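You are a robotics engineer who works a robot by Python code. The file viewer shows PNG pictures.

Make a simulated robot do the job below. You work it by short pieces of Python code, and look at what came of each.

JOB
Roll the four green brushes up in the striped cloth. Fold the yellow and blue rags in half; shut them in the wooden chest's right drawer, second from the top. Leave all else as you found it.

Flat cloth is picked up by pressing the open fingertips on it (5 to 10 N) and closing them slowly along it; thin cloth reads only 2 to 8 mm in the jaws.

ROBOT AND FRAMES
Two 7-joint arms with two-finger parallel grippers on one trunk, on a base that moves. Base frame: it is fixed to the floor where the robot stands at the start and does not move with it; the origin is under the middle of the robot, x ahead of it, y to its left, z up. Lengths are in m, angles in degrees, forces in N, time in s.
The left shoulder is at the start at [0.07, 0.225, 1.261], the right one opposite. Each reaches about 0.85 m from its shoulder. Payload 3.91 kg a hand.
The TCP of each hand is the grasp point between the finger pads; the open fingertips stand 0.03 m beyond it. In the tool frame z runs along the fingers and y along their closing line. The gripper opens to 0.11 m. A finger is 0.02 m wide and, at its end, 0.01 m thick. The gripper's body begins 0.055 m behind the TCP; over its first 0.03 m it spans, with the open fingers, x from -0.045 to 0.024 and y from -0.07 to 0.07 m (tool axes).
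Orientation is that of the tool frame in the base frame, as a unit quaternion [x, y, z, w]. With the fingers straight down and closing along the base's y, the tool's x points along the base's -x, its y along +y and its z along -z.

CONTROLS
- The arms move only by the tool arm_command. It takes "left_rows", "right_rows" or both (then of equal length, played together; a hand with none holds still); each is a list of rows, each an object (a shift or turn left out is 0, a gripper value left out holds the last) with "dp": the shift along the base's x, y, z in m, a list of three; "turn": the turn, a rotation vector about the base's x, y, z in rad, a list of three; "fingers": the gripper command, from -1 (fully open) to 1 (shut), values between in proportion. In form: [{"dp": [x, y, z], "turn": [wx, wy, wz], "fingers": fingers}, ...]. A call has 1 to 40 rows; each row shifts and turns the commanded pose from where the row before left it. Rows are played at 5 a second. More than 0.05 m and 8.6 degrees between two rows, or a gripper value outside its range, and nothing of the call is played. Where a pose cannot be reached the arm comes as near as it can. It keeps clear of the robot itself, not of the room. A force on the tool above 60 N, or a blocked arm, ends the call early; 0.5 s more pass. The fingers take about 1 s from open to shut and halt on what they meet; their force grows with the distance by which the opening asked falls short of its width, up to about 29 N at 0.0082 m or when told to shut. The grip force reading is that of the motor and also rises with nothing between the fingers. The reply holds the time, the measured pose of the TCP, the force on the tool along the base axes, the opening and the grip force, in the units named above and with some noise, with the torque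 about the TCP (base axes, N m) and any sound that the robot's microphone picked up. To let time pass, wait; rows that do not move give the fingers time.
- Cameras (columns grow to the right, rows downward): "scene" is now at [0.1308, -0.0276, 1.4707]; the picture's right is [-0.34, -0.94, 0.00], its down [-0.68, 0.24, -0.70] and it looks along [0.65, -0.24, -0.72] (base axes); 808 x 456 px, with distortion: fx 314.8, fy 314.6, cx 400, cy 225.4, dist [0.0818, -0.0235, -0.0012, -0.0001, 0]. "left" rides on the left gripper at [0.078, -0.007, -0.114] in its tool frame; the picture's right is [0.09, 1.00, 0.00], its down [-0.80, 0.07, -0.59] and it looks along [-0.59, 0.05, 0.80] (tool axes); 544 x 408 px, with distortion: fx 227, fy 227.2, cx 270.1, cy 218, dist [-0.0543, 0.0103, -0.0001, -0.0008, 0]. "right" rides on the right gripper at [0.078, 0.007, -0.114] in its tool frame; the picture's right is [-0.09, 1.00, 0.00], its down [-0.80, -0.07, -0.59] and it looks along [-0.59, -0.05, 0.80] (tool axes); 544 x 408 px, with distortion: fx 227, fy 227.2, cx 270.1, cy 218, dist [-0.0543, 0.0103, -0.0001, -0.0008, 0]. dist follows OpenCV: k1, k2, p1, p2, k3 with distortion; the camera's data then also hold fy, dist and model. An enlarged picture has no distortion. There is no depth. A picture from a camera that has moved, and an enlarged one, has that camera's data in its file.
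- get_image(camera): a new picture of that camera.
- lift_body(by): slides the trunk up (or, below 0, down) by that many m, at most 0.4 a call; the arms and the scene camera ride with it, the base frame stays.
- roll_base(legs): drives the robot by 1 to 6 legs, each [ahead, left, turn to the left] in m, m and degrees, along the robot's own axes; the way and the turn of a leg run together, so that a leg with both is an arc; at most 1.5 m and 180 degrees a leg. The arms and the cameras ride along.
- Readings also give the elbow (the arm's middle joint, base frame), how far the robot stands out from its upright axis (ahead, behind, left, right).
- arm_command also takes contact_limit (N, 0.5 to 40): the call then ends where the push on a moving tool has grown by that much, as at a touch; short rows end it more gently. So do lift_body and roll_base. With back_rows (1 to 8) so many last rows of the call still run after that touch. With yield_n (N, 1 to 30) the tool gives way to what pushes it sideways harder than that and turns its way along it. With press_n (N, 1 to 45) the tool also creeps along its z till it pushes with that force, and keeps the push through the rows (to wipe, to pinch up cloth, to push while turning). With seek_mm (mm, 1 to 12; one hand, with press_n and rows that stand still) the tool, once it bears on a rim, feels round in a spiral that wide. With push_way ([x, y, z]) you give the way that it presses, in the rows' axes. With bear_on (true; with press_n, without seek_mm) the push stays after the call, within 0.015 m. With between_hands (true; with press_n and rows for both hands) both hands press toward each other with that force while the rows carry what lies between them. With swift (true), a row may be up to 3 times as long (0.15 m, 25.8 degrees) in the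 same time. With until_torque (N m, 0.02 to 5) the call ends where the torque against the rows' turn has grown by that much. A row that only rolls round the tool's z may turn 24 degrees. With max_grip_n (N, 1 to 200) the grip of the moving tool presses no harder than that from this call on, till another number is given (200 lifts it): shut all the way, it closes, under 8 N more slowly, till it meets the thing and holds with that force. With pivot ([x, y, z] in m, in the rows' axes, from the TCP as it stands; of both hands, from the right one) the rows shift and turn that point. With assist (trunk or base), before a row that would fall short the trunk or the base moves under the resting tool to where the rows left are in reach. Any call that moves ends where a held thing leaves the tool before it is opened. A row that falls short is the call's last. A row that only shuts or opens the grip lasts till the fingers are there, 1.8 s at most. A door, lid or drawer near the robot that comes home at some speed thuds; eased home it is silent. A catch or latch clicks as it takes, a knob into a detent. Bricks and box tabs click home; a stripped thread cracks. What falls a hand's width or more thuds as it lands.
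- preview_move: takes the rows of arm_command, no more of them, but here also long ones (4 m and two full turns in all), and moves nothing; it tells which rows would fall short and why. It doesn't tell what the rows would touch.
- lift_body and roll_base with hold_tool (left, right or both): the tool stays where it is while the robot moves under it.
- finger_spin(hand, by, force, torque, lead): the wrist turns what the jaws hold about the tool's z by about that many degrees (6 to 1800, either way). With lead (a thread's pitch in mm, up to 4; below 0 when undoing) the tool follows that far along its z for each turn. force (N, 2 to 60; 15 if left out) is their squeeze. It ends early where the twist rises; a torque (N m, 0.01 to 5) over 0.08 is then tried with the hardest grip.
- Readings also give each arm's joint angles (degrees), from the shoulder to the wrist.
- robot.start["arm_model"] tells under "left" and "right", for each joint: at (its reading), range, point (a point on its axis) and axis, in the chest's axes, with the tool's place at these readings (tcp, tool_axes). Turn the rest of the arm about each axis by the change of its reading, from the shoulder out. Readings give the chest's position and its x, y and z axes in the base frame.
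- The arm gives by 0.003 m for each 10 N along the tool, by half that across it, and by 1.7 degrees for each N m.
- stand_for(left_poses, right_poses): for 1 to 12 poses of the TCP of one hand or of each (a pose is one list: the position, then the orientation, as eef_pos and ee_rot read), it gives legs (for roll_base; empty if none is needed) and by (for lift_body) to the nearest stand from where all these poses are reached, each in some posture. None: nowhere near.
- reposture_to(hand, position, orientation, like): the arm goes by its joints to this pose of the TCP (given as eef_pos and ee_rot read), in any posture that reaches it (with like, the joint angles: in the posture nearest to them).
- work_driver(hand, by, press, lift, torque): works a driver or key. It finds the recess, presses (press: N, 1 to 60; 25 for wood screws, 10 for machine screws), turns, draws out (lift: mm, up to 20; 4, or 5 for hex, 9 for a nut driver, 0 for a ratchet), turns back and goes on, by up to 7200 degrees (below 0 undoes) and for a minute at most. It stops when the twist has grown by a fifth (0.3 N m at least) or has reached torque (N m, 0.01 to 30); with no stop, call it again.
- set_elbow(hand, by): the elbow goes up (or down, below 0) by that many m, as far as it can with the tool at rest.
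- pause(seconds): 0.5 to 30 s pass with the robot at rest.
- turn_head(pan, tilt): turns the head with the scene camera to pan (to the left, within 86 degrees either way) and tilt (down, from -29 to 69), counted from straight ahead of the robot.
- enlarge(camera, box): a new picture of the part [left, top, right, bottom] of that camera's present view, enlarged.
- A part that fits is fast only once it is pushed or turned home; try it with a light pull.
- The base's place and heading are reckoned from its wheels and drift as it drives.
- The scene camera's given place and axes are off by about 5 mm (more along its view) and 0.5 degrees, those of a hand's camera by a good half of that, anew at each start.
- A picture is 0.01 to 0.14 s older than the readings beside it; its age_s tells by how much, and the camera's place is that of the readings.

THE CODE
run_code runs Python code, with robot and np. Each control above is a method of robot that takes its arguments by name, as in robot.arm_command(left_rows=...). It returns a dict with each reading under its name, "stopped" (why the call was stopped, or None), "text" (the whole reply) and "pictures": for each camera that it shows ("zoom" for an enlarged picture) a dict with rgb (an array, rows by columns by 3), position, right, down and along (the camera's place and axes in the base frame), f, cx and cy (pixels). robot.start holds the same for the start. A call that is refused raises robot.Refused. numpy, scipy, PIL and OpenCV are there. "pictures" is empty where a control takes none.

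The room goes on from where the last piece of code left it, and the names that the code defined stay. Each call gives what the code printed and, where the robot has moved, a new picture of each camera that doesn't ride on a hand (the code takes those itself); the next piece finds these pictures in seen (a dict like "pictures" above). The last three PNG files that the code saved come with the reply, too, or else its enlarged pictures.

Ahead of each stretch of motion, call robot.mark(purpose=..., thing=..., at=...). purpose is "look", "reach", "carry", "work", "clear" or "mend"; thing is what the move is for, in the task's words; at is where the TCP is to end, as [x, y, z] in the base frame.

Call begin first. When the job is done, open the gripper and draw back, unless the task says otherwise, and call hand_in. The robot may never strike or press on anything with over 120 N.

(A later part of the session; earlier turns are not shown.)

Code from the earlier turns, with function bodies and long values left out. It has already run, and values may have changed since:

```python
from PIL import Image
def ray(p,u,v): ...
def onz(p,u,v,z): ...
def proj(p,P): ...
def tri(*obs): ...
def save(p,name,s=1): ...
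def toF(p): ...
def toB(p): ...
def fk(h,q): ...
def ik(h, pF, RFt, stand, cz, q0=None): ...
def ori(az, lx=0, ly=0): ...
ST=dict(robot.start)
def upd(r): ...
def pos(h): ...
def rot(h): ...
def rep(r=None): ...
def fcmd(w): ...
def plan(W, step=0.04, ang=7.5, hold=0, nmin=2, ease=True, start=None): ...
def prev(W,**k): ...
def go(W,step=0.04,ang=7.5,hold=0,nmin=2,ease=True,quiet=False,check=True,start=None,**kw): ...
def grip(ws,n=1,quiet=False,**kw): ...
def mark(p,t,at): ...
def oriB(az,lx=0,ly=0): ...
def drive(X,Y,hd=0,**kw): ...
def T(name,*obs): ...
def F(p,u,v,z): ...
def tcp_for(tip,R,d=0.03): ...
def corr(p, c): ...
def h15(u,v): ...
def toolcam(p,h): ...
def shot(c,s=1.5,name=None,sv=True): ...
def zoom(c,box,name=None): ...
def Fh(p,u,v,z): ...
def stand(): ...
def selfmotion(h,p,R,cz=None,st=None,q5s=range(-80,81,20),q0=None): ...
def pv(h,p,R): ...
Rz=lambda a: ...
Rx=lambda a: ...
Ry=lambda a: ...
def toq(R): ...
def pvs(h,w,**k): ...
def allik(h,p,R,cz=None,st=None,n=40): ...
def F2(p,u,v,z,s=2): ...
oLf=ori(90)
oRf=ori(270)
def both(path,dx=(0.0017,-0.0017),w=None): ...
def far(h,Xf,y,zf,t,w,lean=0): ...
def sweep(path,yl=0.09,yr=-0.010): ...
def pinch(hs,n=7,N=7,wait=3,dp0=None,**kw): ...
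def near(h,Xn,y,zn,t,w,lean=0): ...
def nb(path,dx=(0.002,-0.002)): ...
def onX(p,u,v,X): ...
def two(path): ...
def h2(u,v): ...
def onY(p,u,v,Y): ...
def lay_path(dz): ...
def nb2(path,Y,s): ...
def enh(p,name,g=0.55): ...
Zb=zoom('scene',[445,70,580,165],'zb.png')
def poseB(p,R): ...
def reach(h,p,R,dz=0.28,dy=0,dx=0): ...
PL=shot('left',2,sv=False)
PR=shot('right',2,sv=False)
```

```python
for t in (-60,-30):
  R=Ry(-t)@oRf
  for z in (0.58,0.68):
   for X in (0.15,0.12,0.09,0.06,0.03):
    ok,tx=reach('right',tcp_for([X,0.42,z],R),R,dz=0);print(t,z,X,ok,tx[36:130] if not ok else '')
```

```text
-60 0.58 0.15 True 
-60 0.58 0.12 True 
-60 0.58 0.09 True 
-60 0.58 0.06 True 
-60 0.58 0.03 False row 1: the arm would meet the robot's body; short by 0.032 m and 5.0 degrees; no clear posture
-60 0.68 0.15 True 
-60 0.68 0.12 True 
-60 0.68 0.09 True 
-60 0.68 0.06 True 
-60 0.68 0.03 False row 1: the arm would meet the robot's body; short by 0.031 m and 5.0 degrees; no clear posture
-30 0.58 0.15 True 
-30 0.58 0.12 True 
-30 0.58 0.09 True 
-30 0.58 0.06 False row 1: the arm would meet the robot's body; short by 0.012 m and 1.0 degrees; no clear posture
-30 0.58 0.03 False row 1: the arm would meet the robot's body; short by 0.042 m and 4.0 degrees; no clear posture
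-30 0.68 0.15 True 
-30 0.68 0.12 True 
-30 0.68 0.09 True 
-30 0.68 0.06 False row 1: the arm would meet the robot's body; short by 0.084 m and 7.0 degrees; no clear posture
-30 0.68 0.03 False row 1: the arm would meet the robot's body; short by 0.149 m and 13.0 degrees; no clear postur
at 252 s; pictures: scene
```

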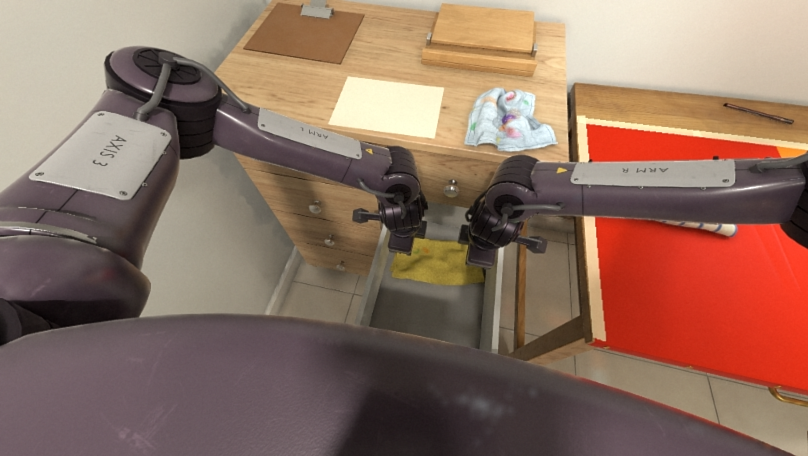

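```python
for dz,dx in ((0.26,0.08),(0.22,0.08),(0.26,0.10)):
    dy=-0.07;out=[]
    for h,o,Y,Ym in (('left',oLf,0.45,0.435),('right',oRf,0.28,0.295)):
        res=[]
        for X,YY,zt,t in ((0.70,0.42 if h=='left' else 0.29,0.9,0),(0.76,Ym,0.9,0),(0.78,Ym,0.9,0),(0.80,Ym,0.9,0),(0.86,Y,1.11,20),(0.86,Y,1.11,0),(0.80,Y,1.14,0),(0.6,Ym,1.05,0)):
            R=Ry(-t)@o;ok,tx=reach(h,tcp_for([X,YY,zt],R),R,dz=dz,dy=dy,dx=dx);res.append(int(ok))
        out.append(res)
    print(dz,dx,out)
# base's rim and top plate seen from the hand cameras
for z in (0.05,0.15,0.25,0.35):
    print(z,[np.round(np.linalg.norm(F2(p,u,v,z)[:2]-[0.096,0.4355]),3) for p,u,v in ((PL,200,95),(PL,105,3),(PL,115,90),(PL,25,3),(PR,866,92),(PR,975,3),(PR,935,86),(PR,1085,5))])
```

```text
0.26 0.08 [[1, 1, 1, 1, 1, 0, 1, 1], [1, 1, 1, 1, 1, 0, 1, 1]]
0.22 0.08 [[1, 1, 1, 1, 1, 0, 1, 1], [1, 1, 1, 1, 1, 0, 1, 1]]
0.26 0.1 [[1, 1, 1, 1, 1, 1, 1, 1], [1, 1, 1, 1, 1, 1, 1, 1]]
0.05 [np.float64(0.242), np.float64(0.251), np.float64(0.176), np.float64(0.213), np.float64(0.245), np.float64(0.246), np.float64(0.19), np.float64(0.207)]
0.15 [np.float64(0.269), np.float64(0.267), np.float64(0.207), np.float64(0.226), np.float64(0.269), np.float64(0.259), np.float64(0.217), np.float64(0.208)]
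0.25 [np.float64(0.296), np.float64(0.289), np.float64(0.241), np.float64(0.248), np.float64(0.294), np.float64(0.277), np.float64(0.247), np.float64(0.222)]
0.35 [np.float64(0.324), np.float64(0.314), np.float64(0.277), np.float64(0.277), np.float64(0.32), np.float64(0.3), np.float64(0.279), np.float64(0.248)]
at 252 s; pictures: scene
```

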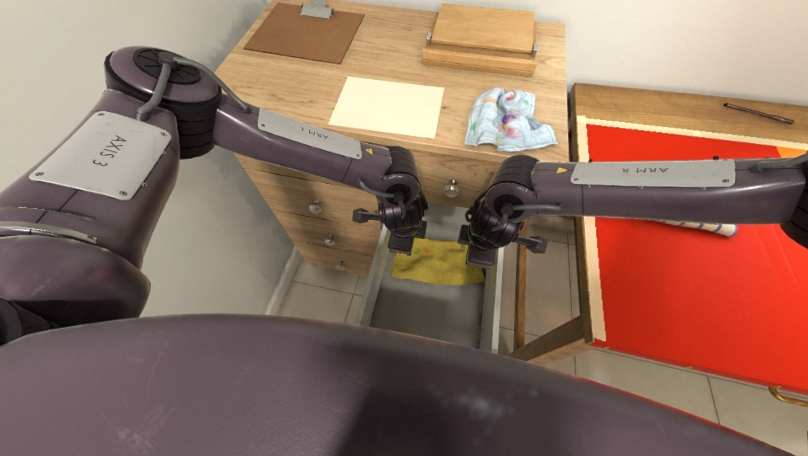

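```python
mark('reach','blue rag',[0.645,0.446,0.965])
r=upd(robot.lift_body(by=0.27));rep(r)
assert not r['stopped'] and pos('left')[2]>0.955
r=drive(0.18,0.365)
S=shot('scene',2)
```

```text
left F [0.5595 0.516  0.9637] z [ 0.26 -0.   -0.96] f [ 0.3 -0.2 -0.3] w 0.035 g 0.1 q [81.6, 22.5, -117.7, 95.5, -54.2, -25.1, 69.7]
right F [0.5524 0.3597 0.9891] z [ 0.26 -0.   -0.97] f [-0.3 -0.3 -2.3] w 0.0403 g 0.1 q [84.2, 24.7, -116.1, 100.6, -58.8, -25.0, 74.0]
t 255.5 base [0.096  0.4355] 0.8 cz 1.4173
left F [0.6447 0.4365 0.9635] z [ 0.26 -0.01 -0.97] f [0.5 0.3 1.4] w 0.035 g 0.0 q [81.6, 22.6, -117.7, 95.7, -54.2, -25.2, 69.7]
right F [0.6354 0.2797 0.9889] z [ 0.26 -0.   -0.97] f [ 1.6 -0.2 -0.2] w 0.0403 g 0.1 q [84.2, 24.9, -116.1, 100.7, -58.6, -25.0, 73.9]
t 257.4 base [0.1807 0.3641] 0.0 cz 1.4173
at 257 s; pictures: scene, scene.png
```

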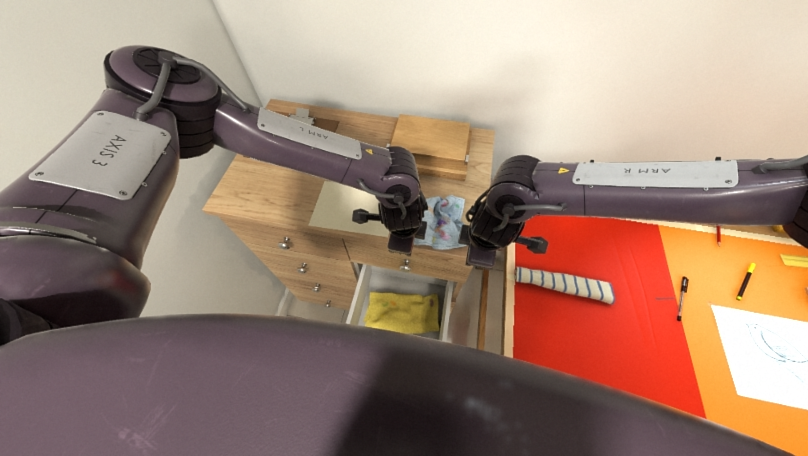

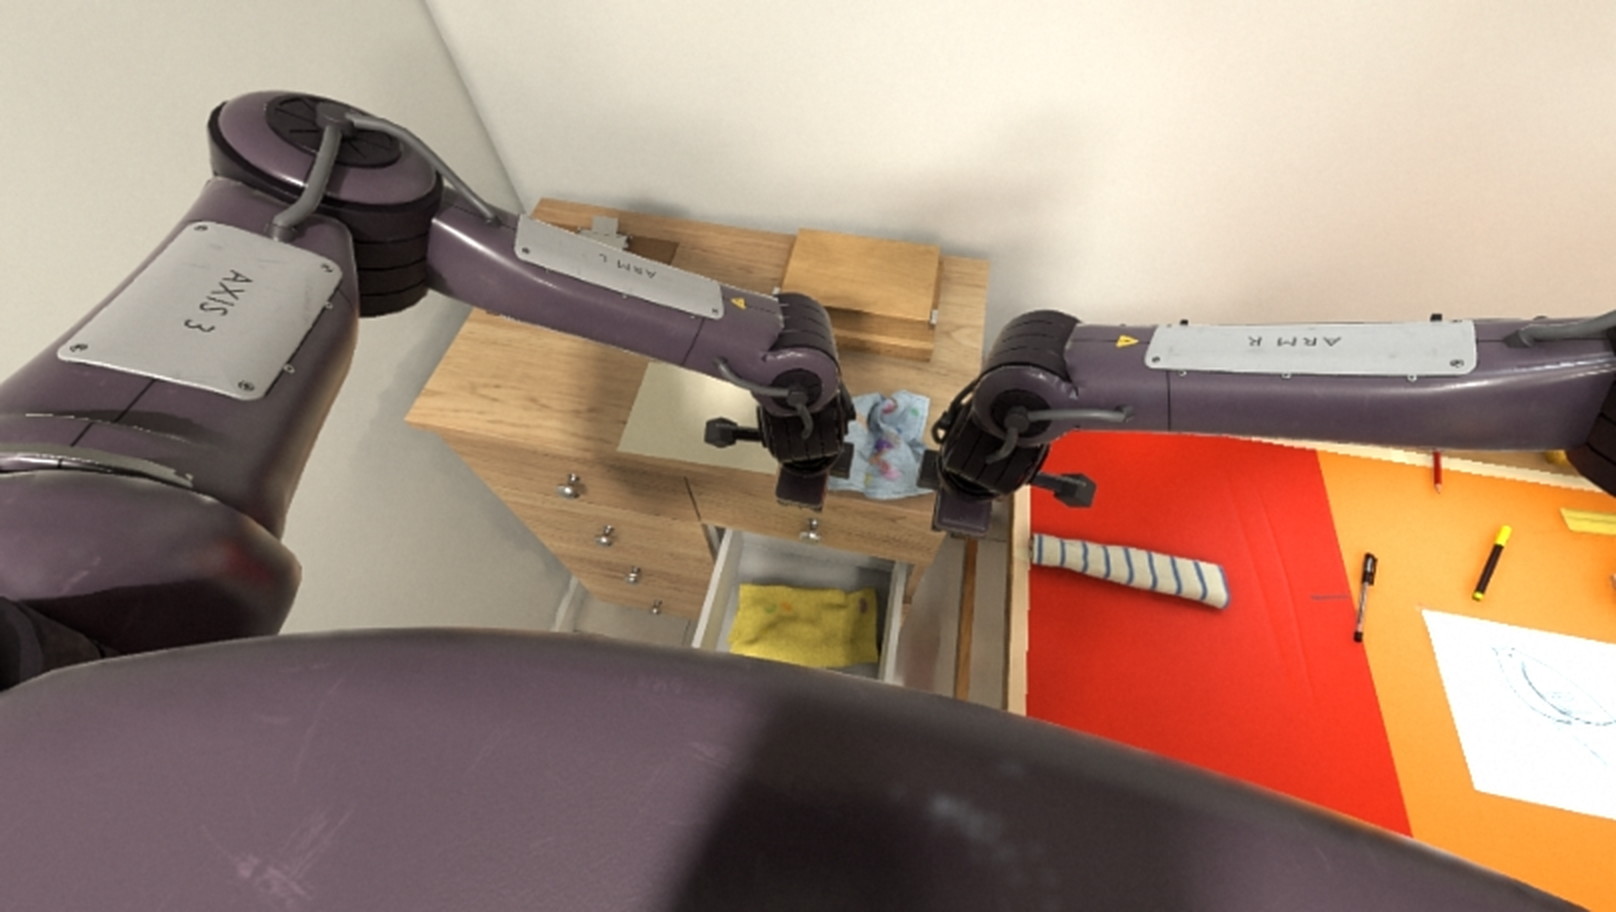

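```python
PL=shot('left',2,'l.png');PR=shot('right',2,'r.png')
Zc=zoom('scene',[400,180,490,260],'zc.png')
```

```text
at 257 s; pictures: l.png, r.png, zc.png
```

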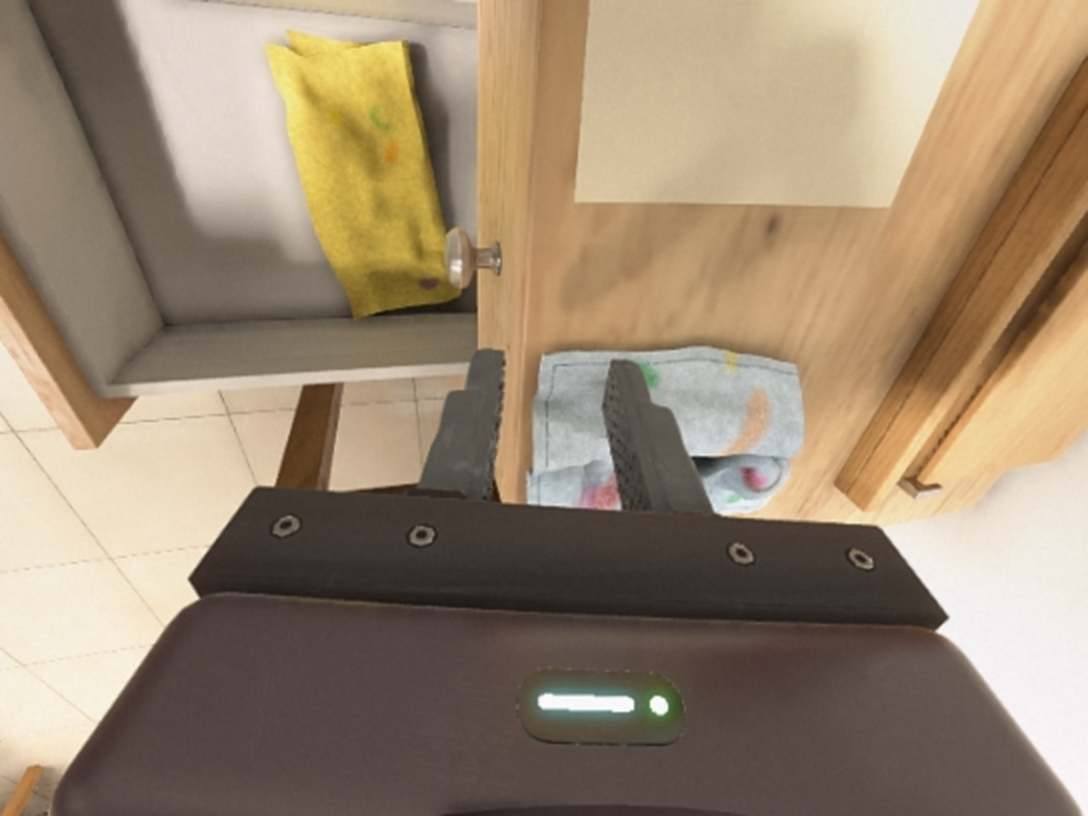

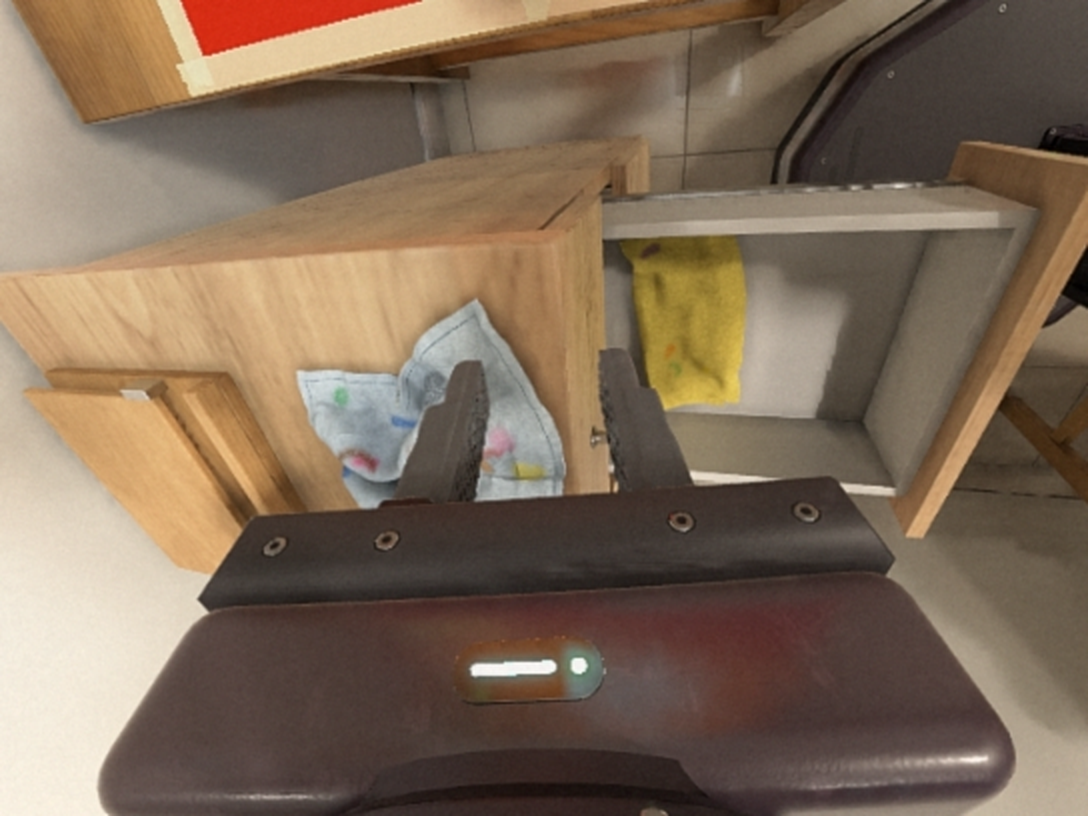

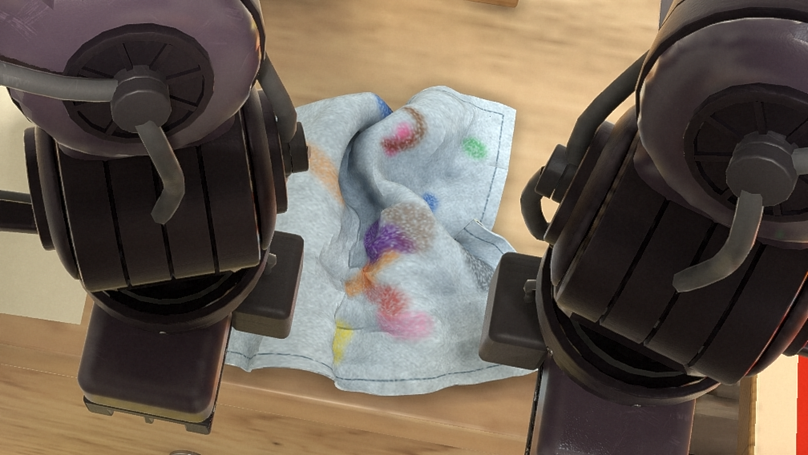

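```python
for n,p,u,v in (('NL',PL,543,354),('L1',PL,620,350),('L2',PL,700,346),('FL',PL,797,366),('NLa',PL,535,400),('pap',PL,575,202),('pap2',PL,890,207),('edgeL',PL,530,250),
   ('NR',PR,476,298),('R1',PR,425,335),('R2',PR,398,375),('N1',PR,510,345),('N2',PR,550,415),('FR',PR,297,371),('cor',PR,565,233),('ease',PR,243,415)):
    print(n,F2(p,u,v,0.898),F2(p,u,v,0.908)[:2])
T('FR',(PR,*h2(297,371)),(Zc,516,110))
T('FRb',(PR,*h2(297,371)),(Zb,511,123))
T('NR',(PR,*h2(476,298)),(Zb,621,350))
T('NL',(PL,*h2(543,354)),(Zb,179,349))
ZL=zoom('left',[250,150,420,270],'zl.png');ZR=zoom('right',[135,135,305,255],'zr.png')
```

```text
NL [0.659  0.4265 0.898 ] [0.6558 0.4317]
L1 [0.6947 0.4267 0.898 ] [0.6894 0.4319]
L2 [0.736  0.4269 0.898 ] [0.7283 0.4321]
FL [0.8008 0.4128 0.898 ] [0.7892 0.4188]
NLa [0.6571 0.4034 0.898 ] [0.6541 0.41  ]
pap [0.6657 0.4862 0.898 ] [0.6622 0.4879]
pap2 [0.8138 0.492  0.898 ] [0.8014 0.4933]
edgeL [0.6503 0.4694 0.898 ] [0.6477 0.472 ]
NR [0.6914 0.2718 0.898 ] [0.6867 0.2682]
R1 [0.7251 0.2913 0.898 ] [0.7187 0.2867]
R2 [0.75   0.3163 0.898 ] [0.7424 0.3105]
N1 [0.6777 0.2968 0.898 ] [0.6737 0.292 ]
N2 [0.6609 0.3389 0.898 ] [0.6578 0.332 ]
FR [0.8232 0.3152 0.898 ] [0.8119 0.3095]
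cor [0.6445 0.2441 0.898 ] [0.6421 0.2419]
ease [0.8924 0.3528 0.898 ] [0.8777 0.3451]
FR [0.8164 0.3108 0.9056] [0.0013, 0.0013]
FRb [0.817  0.3119 0.9056] [0.0016, 0.0016]
NR [0.6881 0.2693 0.91  ] [0.0026, 0.0026]
NL [0.6553 0.4325 0.9096] [0.0001, 0.0001]
at 257 s; pictures: zl.png, zr.png
```

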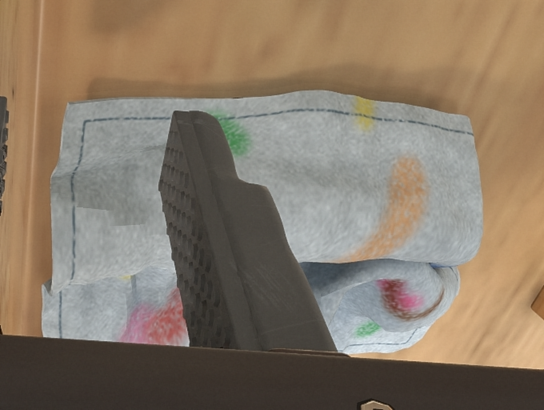

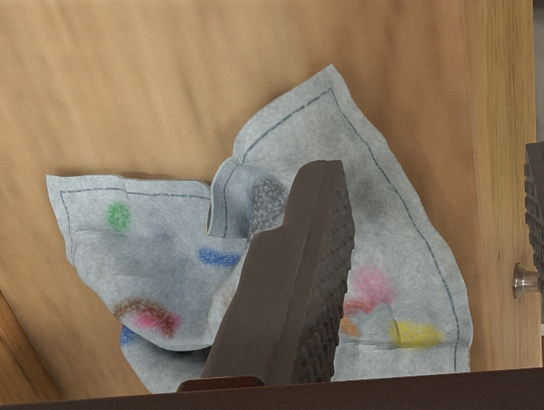

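```python
def projF(p,X):
    d=toB(X)-np.array(p['position']);x=d@np.array(p['right']);y=d@np.array(p['down']);z=d@np.array(p['along'])
    return p['cx']+p['f']*x/z,p['cy']+p['f']*y/z
import cv2
def foot(p,items,name,s=2):
    im=cv2.resize(np.array(p['rgb']),None,fx=s,fy=s,interpolation=cv2.INTER_CUBIC)
    for c,R,w in items:
        for sg in (1,-1):
            pts=[projF(p,np.array(c)+R[:,0]*a+R[:,1]*sg*b) for a,b in ((-.01,w/2),(.01,w/2),(.01,w/2+.01),(-.01,w/2+.01))]
            cv2.polylines(im,[np.int32(np.array(pts)*s)],True,(255,0,0),1)
    Image.fromarray(im).save(name)
RL=ori(90,0,-2);RR=ori(294,0,2)
cL=[0.692,0.4165,0.902];cR=[0.712,0.296,0.902];wP=0.042
it=[(cL,RL,wP),(cR,RR,wP)]
foot(ZL,it,'a.png');foot(ZR,it,'b.png')
W={'left':[(tcp_for([0.686,0.421,0.935],RL),RL,wP),(tcp_for([cL[0],cL[1],0.903],RL),RL,wP)],
   'right':[(tcp_for([0.704,0.292,0.94],RR),RR,wP),(tcp_for([cR[0],cR[1],0.903],RR),RR,wP)]}
prev(W,step=[0.03,0.015])
```

```text
8 rows: every row is in reach
at 257 s; pictures: scene, a.png, b.png
```

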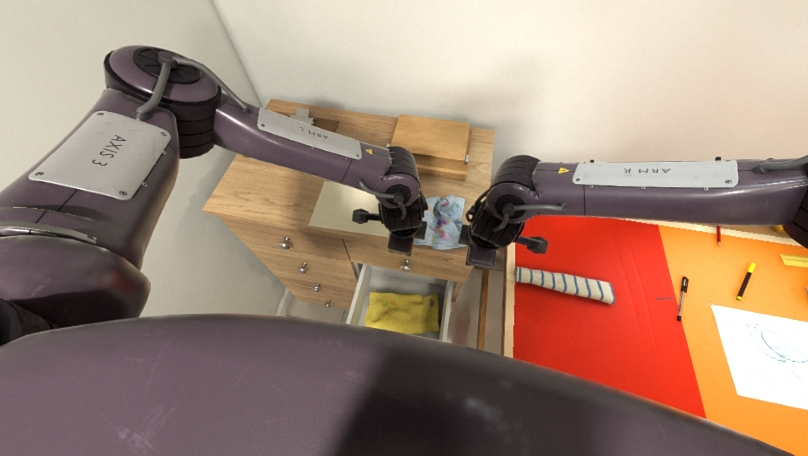

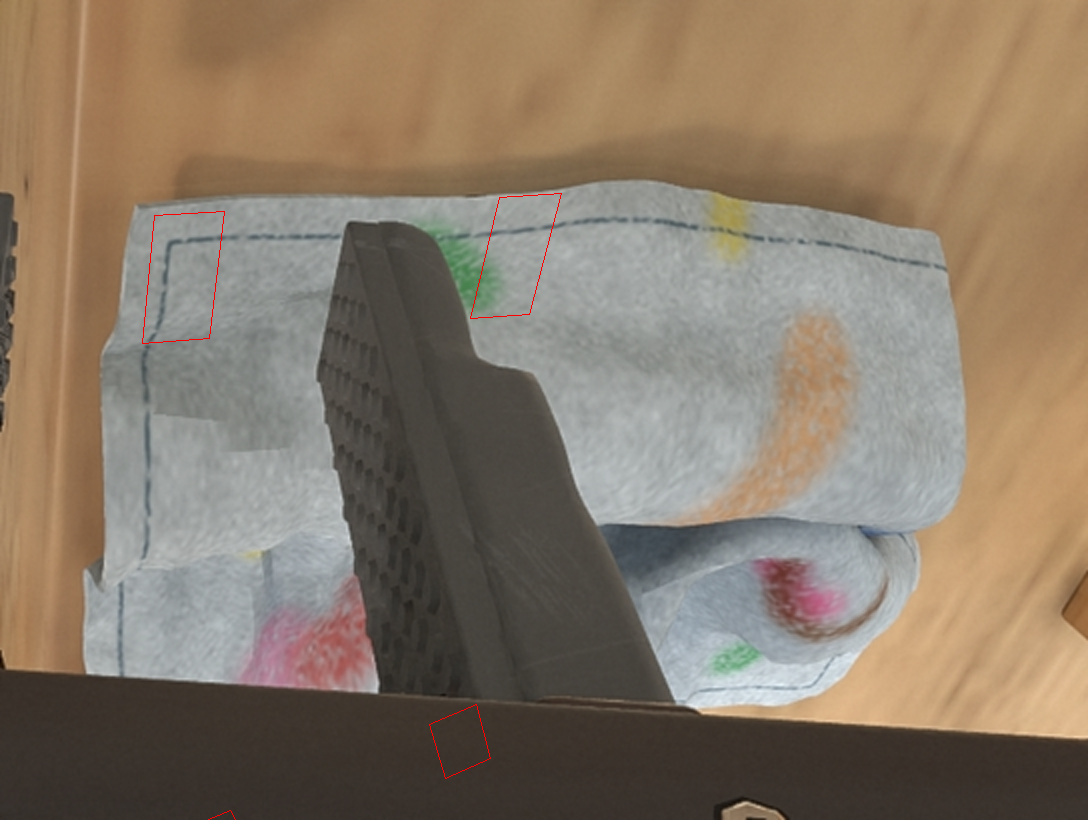

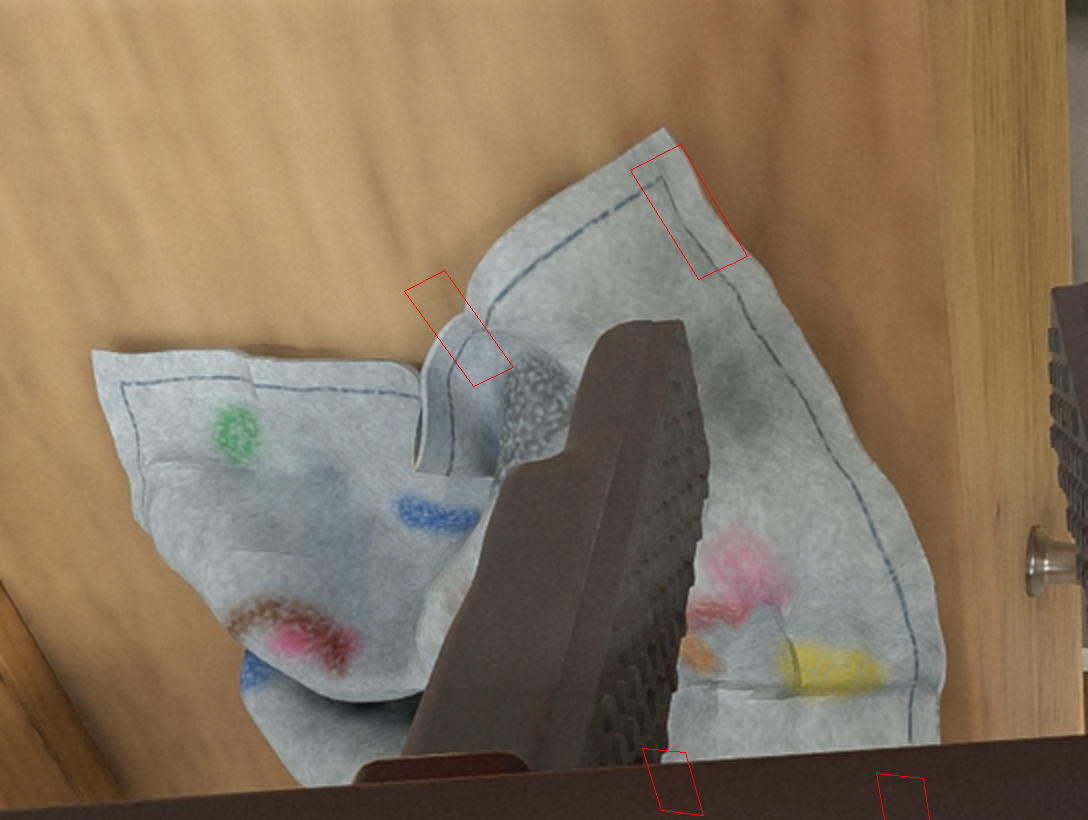

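```python
RR=ori(298,0,2)
cL=[0.691,0.416,0.902];cR=[0.7105,0.298,0.902]
W={'left':[(tcp_for([0.686,0.420,0.933],RL),RL,0.04),(tcp_for([cL[0],cL[1],0.903],RL),RL,0.04)],
   'right':[(tcp_for([0.704,0.294,0.938],RR),RR,0.039),(tcp_for([cR[0],cR[1],0.903],RR),RR,0.039)]}
mark('reach',"blue rag's near corners",W['left'][-1][0])
r=go(W,step=[0.03,0.015])
ZL=zoom('left',[190,130,390,280],'zl.png');ZR=zoom('right',[160,130,360,280],'zr.png')
```

```text
left F [0.6906 0.4181 0.9328] z [-0.   -0.04 -1.  ] f [-0.7 -0.1  1.7] w 0.0399 g 0.1 q [76.9, 11.2, -114.4, 66.2, -58.6, -0.6, 57.4]
right F [0.7101 0.2983 0.9337] z [ 0.    0.04 -1.  ] f [-1.2 -0.6 -0.4] w 0.0392 g 0.0 q [79.7, 9.2, -120.3, 62.9, -54.8, 5.4, 30.0]
t 260.1 base [0.1805 0.3642] 0.0 cz 1.4173
   left joints allow a turn about the tool's z of: [160.0, -260.0] | right joints allow a turn about the tool's z of: [280.0, -150.0]
at 260 s; pictures: scene, zl.png, zr.png
```

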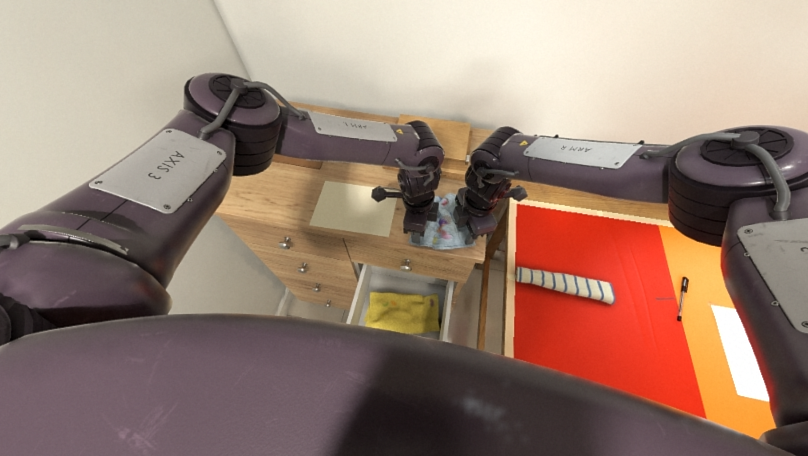

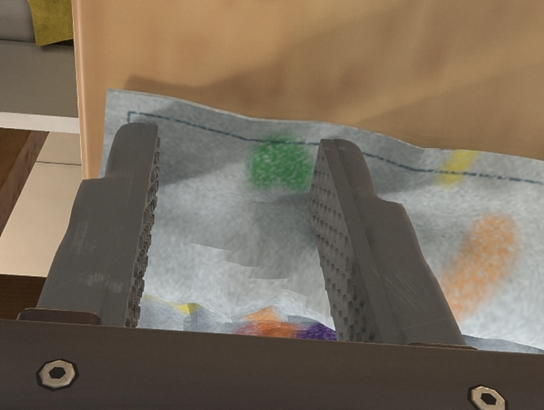

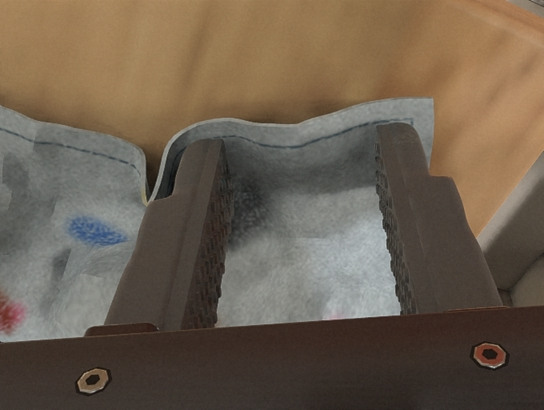

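```python
mark('work',"blue rag's near corners",pos('left'))
r=pinch(['left','right'],n=10,N=9,wait=4)
ZL=zoom('left',[190,130,390,280],'zl.png');ZR=zoom('right',[160,130,360,280],'zr.png')
```

```text
left F [0.6905 0.4179 0.9317] z [ 0.01 -0.03 -1.  ] f [0.6 0.8 8.2] w 0.0028 g 5.9 q [76.4, 10.8, -114.2, 65.3, -58.5, -0.9, 57.1]
right F [0.7091 0.2983 0.9319] z [ 0.    0.03 -1.  ] f [-1.8 -0.8 11.1] w 0.0028 g 12.4 q [79.1, 8.4, -120.1, 61.2, -55.3, 5.7, 29.5]
t 268.9 base [0.1805 0.3642] 0.0 cz 1.4174
   left joints allow a turn about the tool's z of: [160.0, -170.0] | right joints allow a turn about the tool's z of: [270.0, -220.0]
at 269 s; pictures: scene, zl.png, zr.png
```

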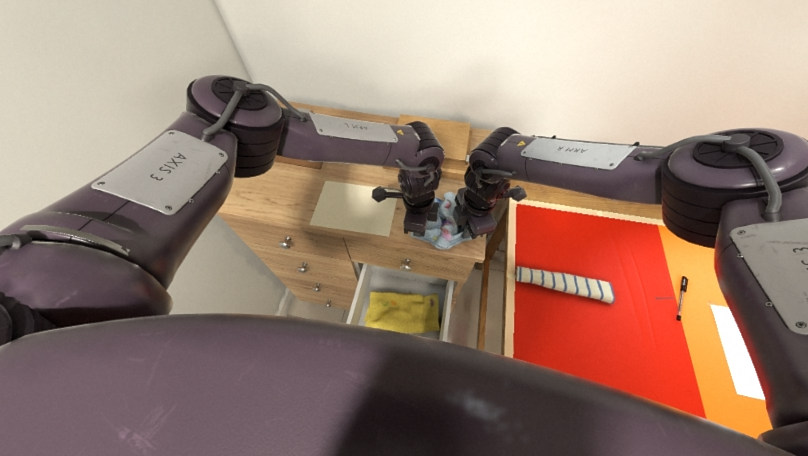

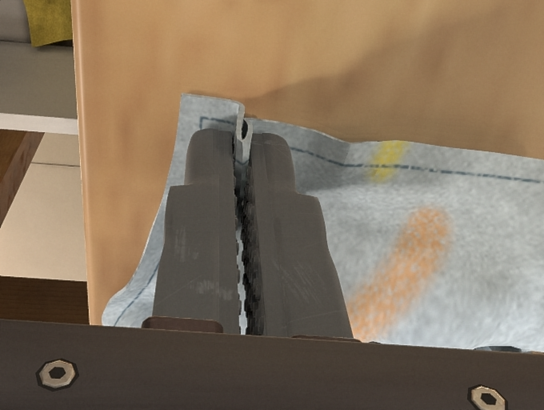

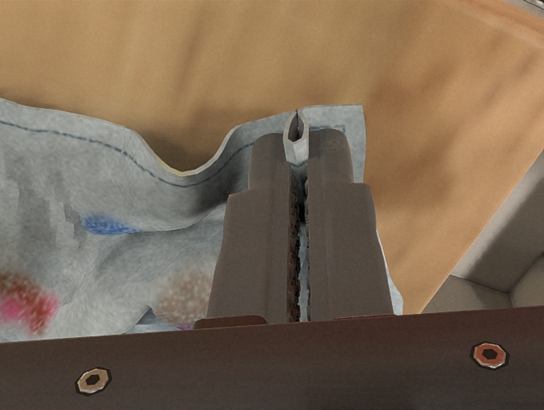

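```python
Yc=0.361
W=two([(0.715,0.359,0.068,0.95,0),(0.77,Yc,0.079,1.05,5),(0.825,Yc,0.082,1.14,12)])
W['right'][0]=(W['right'][0][0]+[0.008,0,0],ori(286),None)
mark('carry','blue rag',W['left'][-1][0])
r=go(W,step=[0.025,0.04,0.04])
S=shot('scene',2);PL=shot('left',2,'l.png');PR=shot('right',2,'r.png')
```

```text
left F [0.8189 0.4396 1.1668] z [ 0.2  -0.01 -0.98] f [ 0.1 -7.4  0.5] w 0.0028 g 5.7 q [100.5, 12.2, -107.5, 62.3, -72.7, 7.3, 51.3]
right F [0.82   0.2831 1.1657] z [ 0.2   0.01 -0.98] f [-0.5  7.  -3.7] w 0.0024 g 11.4 q [99.9, 12.2, -106.8, 61.6, -73.2, 6.6, 50.4]
t 271.2 base [0.1805 0.3642] 0.0 cz 1.4154
   left joints allow a turn about the tool's z of: [250.0, -130.0] | right joints allow a turn about the tool's z of: [130.0, -240.0]
at 273 s; pictures: scene, scene.png, l.png, r.png
```

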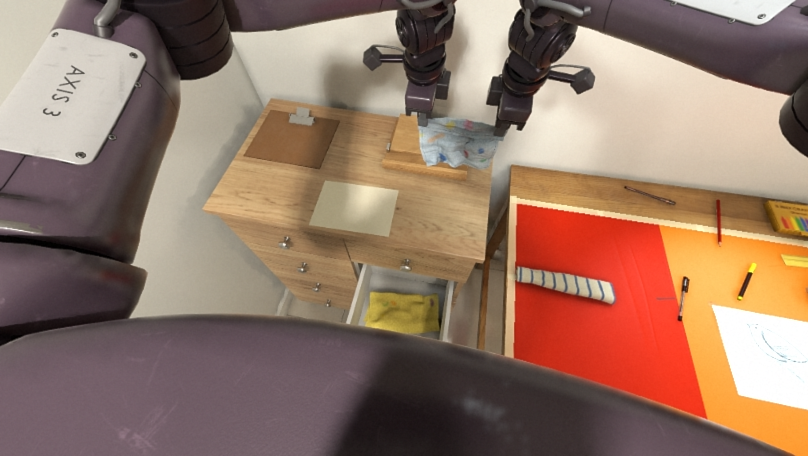

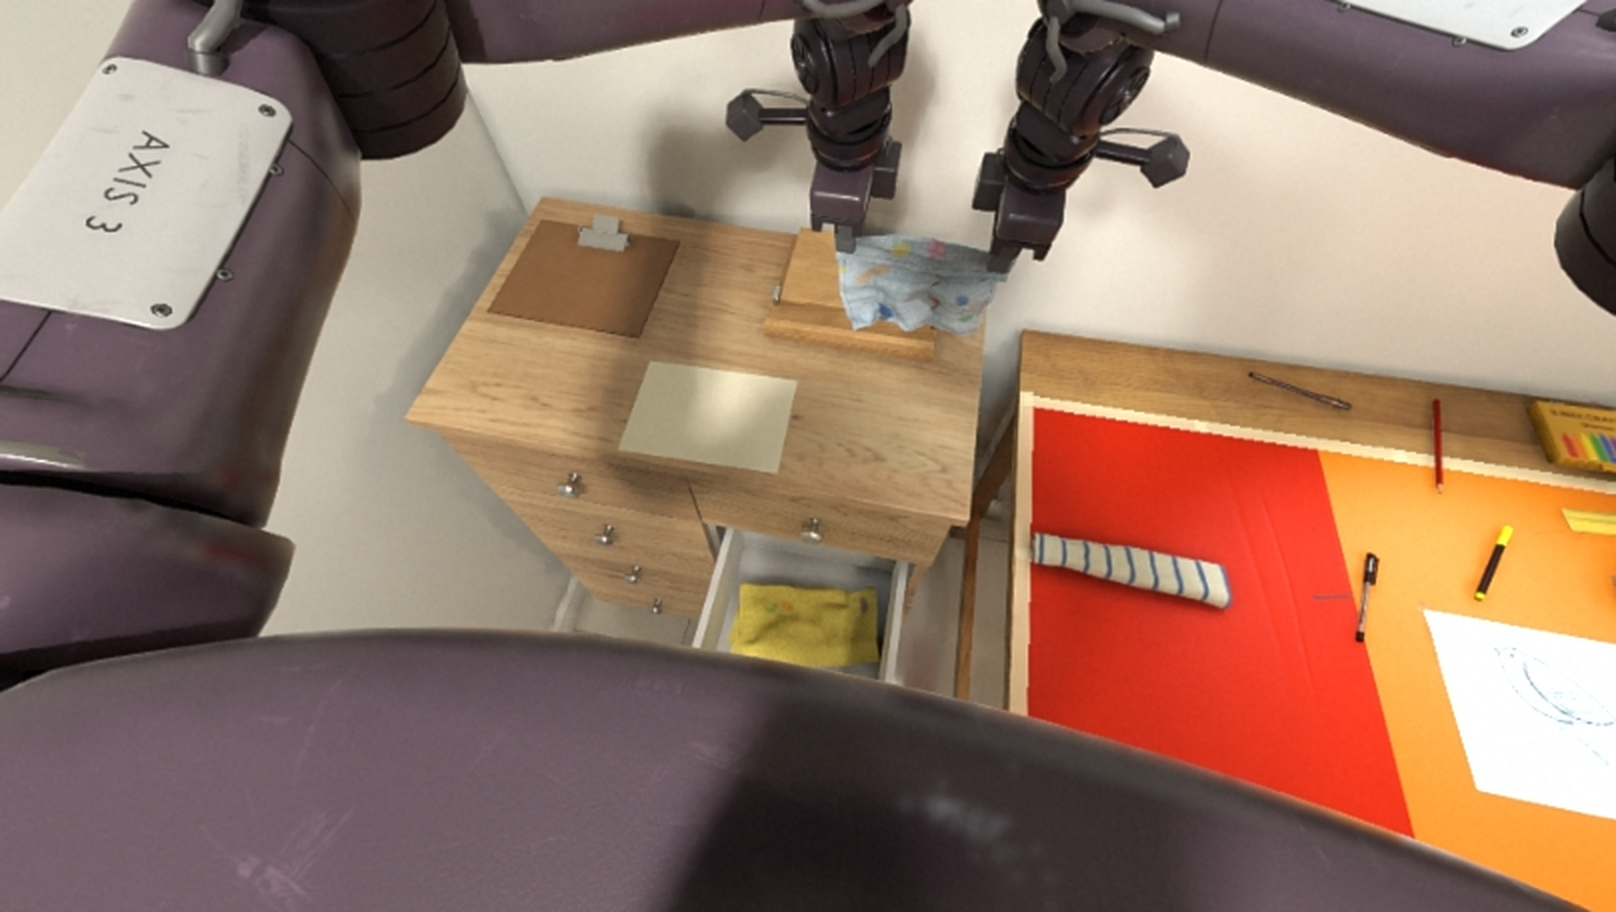

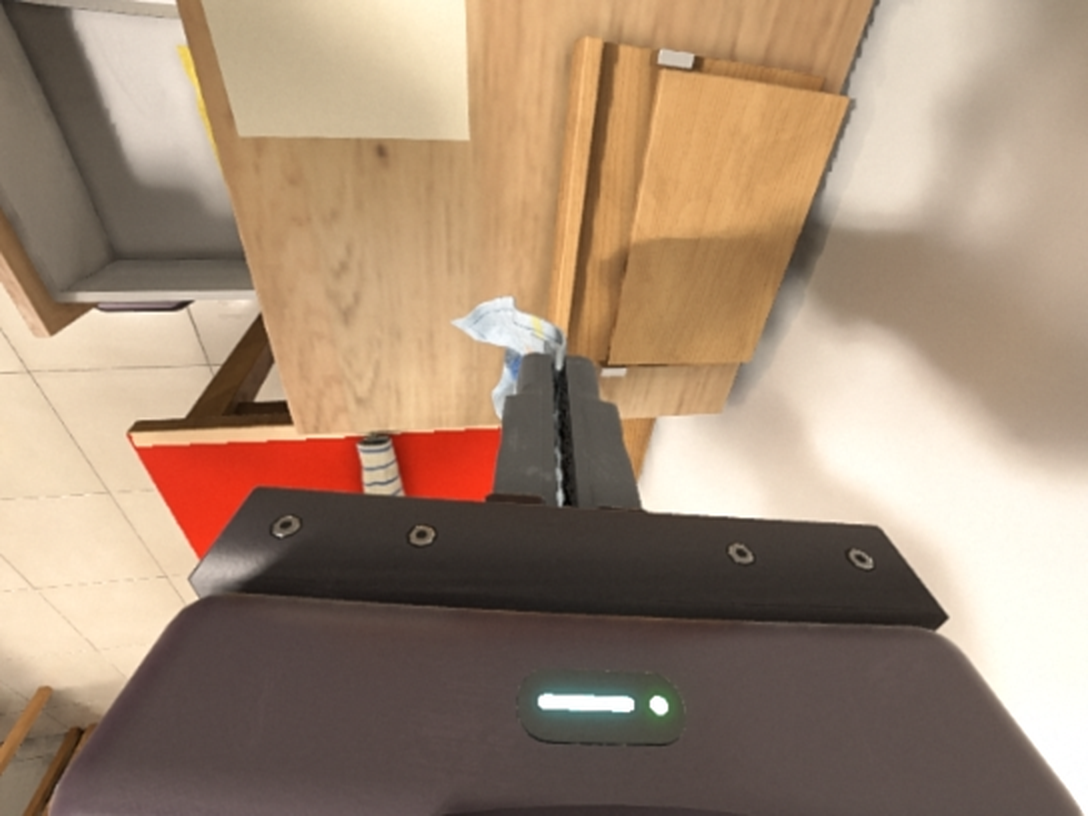

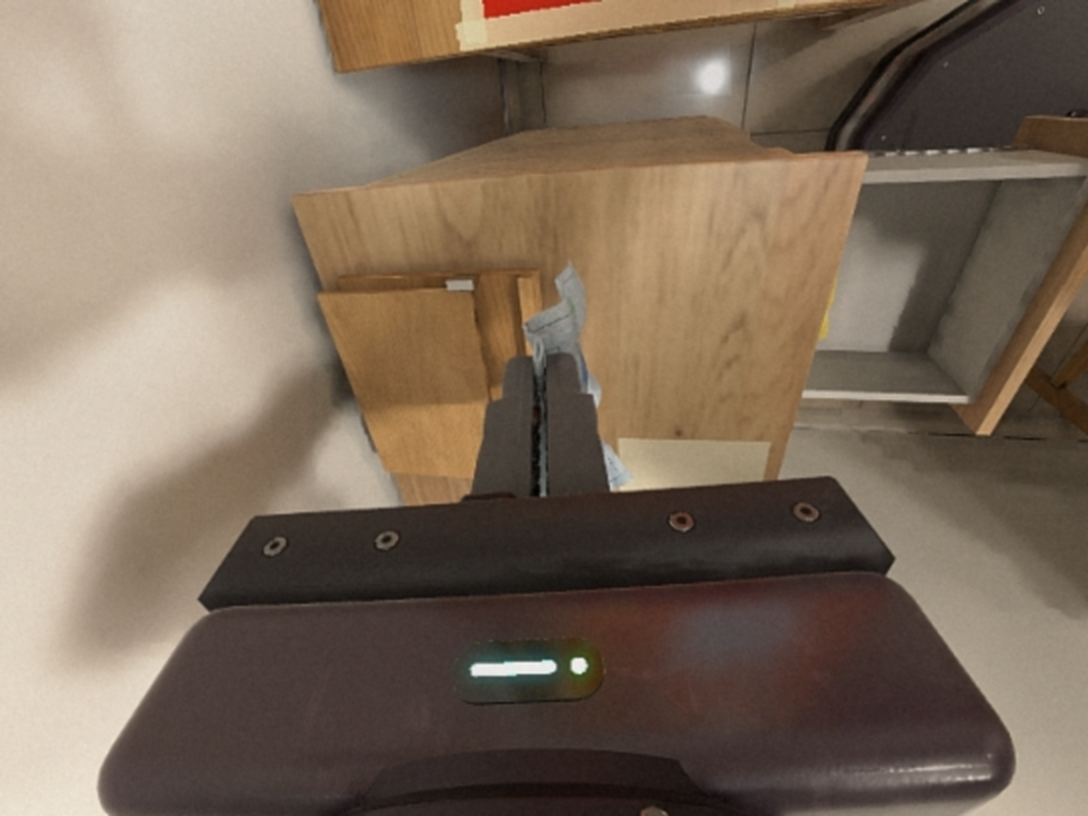

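```python
Zc=zoom('scene',[400,100,520,180],'zc.png')
ZL=zoom('left',[200,120,340,225],'zl.png');ZR=zoom('right',[210,120,350,260],'zr.png')
```

```text
at 273 s; pictures: zc.png, zl.png, zr.png
```

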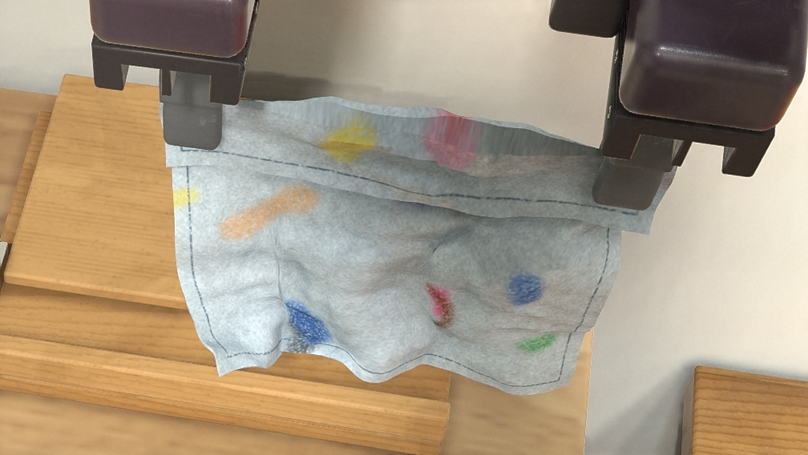

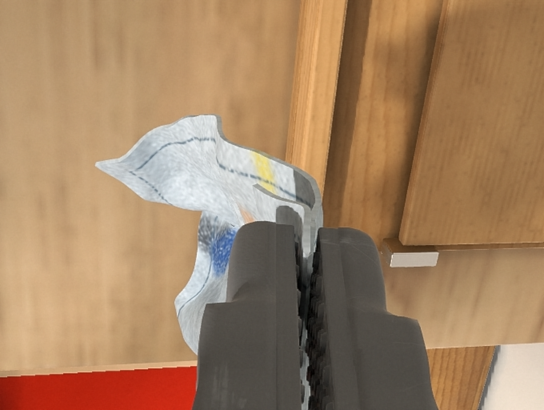

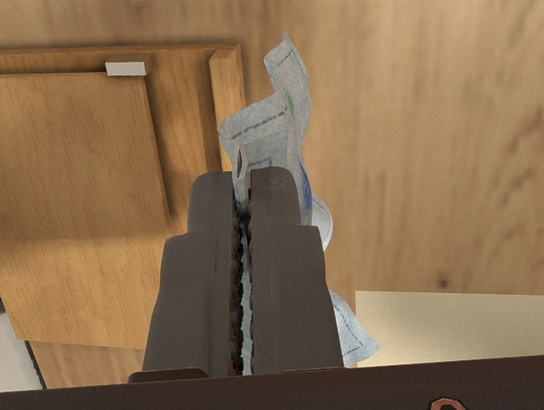

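```python
T('FL',(Zc,220,375),(ZL,96,164),(ZR,380,347))
T('FR',(Zc,570,385),(ZR,286,34))
T('NLflap',(Zc,166,166),(ZL,277,210))
T('yel',(Zc,184,197),(ZL,263,165))
T('green',(Zc,537,343),(ZR,291,104))
T('Lknee',(Zc,178,270),(ZL,217,116))
T('bluespot',(Zc,308,322),(ZL,223,250))
for u,v in ((305,350),(375,381),(430,354),(515,393),(595,325)): print(onX(Zc,u,v,0.825) if True else 0)
```

```text
FL [0.7919 0.4176 1.0411] [0.0009, 0.0007, 0.0003]
FR [0.8324 0.277  1.0218] [0.0005, 0.0005]
NLflap [0.8211 0.4467 1.1222] [0.0037, 0.0037]
yel [0.8253 0.4425 1.1001] [0.0002, 0.0002]
green [0.8283 0.2953 1.0469] [0.0013, 0.0013]
Lknee [0.82   0.4413 1.0671] [0.0008, 0.0008]
bluespot [0.8292 0.3879 1.0386] [0.0, 0.0]
[0.825  0.3872 1.0263]
[0.825  0.3562 1.0142]
[0.825  0.3368 1.0357]
[0.825  0.2991 1.0206]
[0.825  0.2777 1.0665]
at 273 s; pictures: none, as the robot has not moved
```

```python
s=0.0758
W=two([(0.856,Yc,s,1.06,25),(0.858,Yc,s,1.018,30),(0.825,Yc,s,1.004,30),(0.785,Yc,s,0.987,28),(0.755,Yc,s,0.972,25)])
mark('work','blue rag, laying it flat',W['left'][-1][0])
r=go(W,step=[0.04,0.025,0.025,0.025,0.02])
Zc=zoom('scene',[390,140,510,240],'zc.png')
ZL=zoom('left',[200,110,400,260],'zl.png');ZR=zoom('right',[140,110,340,260],'zr.png')
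```

```text
left F [0.7425 0.4381 0.9989] z [ 0.43  0.01 -0.9 ] f [-0.  -5.2 -0.3] w 0.0028 g 5.4 q [85.3, 19.9, -116.9, 85.3, -50.5, -25.6, 63.8]
right F [0.7427 0.2836 0.9996] z [ 0.42  0.   -0.91] f [ 0.8  3.9 -3. ] w 0.0024 g 12.3 q [84.9, 21.1, -116.1, 85.7, -50.0, -25.5, 61.8]
t 275.6 base [0.1805 0.3642] 0.0 cz 1.417
   left joints allow a turn about the tool's z of: [250.0, -280.0] | right joints allow a turn about the tool's z of: [280.0, -250.0]
at 276 s; pictures: scene, zc.png, zl.png, zr.png
```

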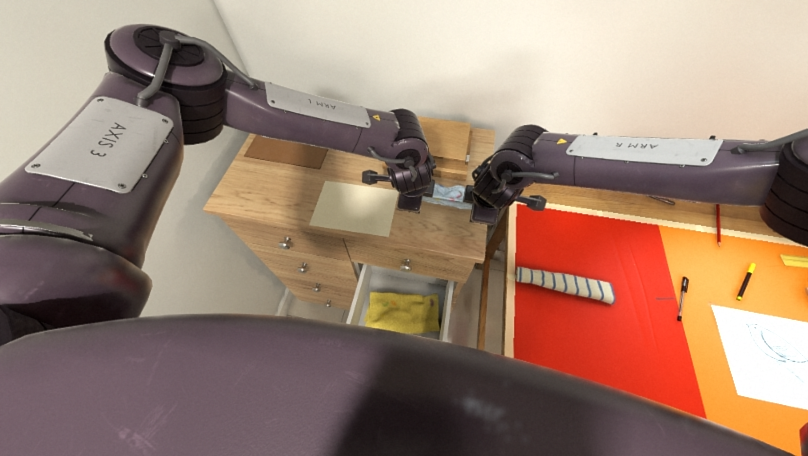

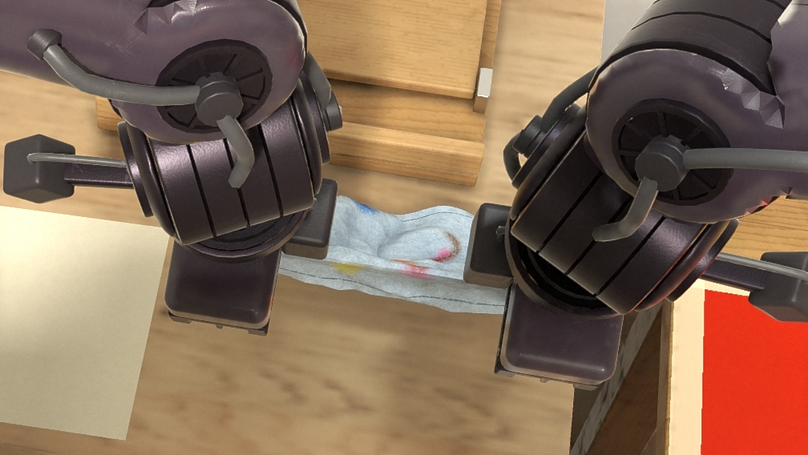

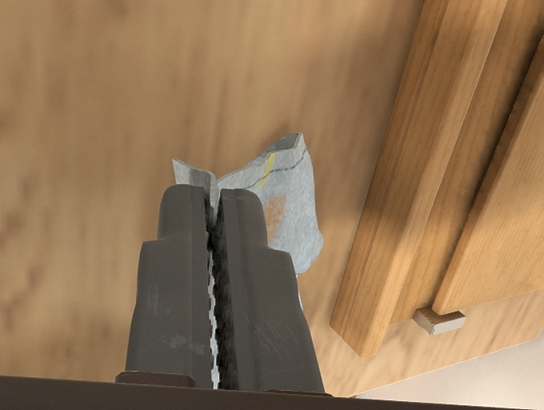

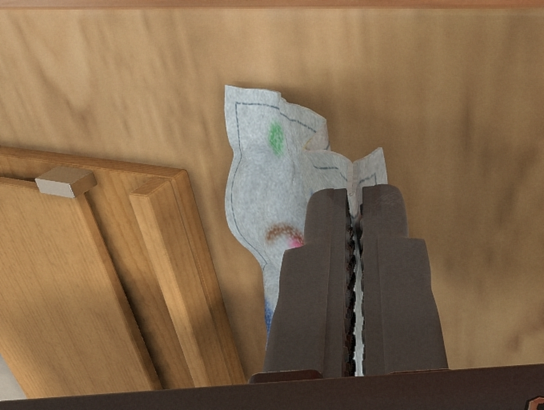

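```python
ZL2=zoom('left',[255,145,335,225],None);save(ZL2,'zl.png',2)
Zc2=zoom('scene',[425,170,485,215],'zc.png')
for n,u,v in (('knee',300,135),('far',322,240)): print(n,F(ZL,u,v,0.90),F(ZL,u,v,0.92),F(ZL,u,v,0.93))
print('FR',F(ZR,225,85,0.90))
```

```text
knee [0.8359 0.4264 0.9   ] [0.8203 0.4355 0.92  ] [0.8125 0.44   0.93  ]
far [0.8622 0.3718 0.9   ] [0.8439 0.3865 0.92  ] [0.8347 0.3939 0.93  ]
FR [0.8469 0.2751 0.9   ]
at 276 s; pictures: zl.png, zc.png
```

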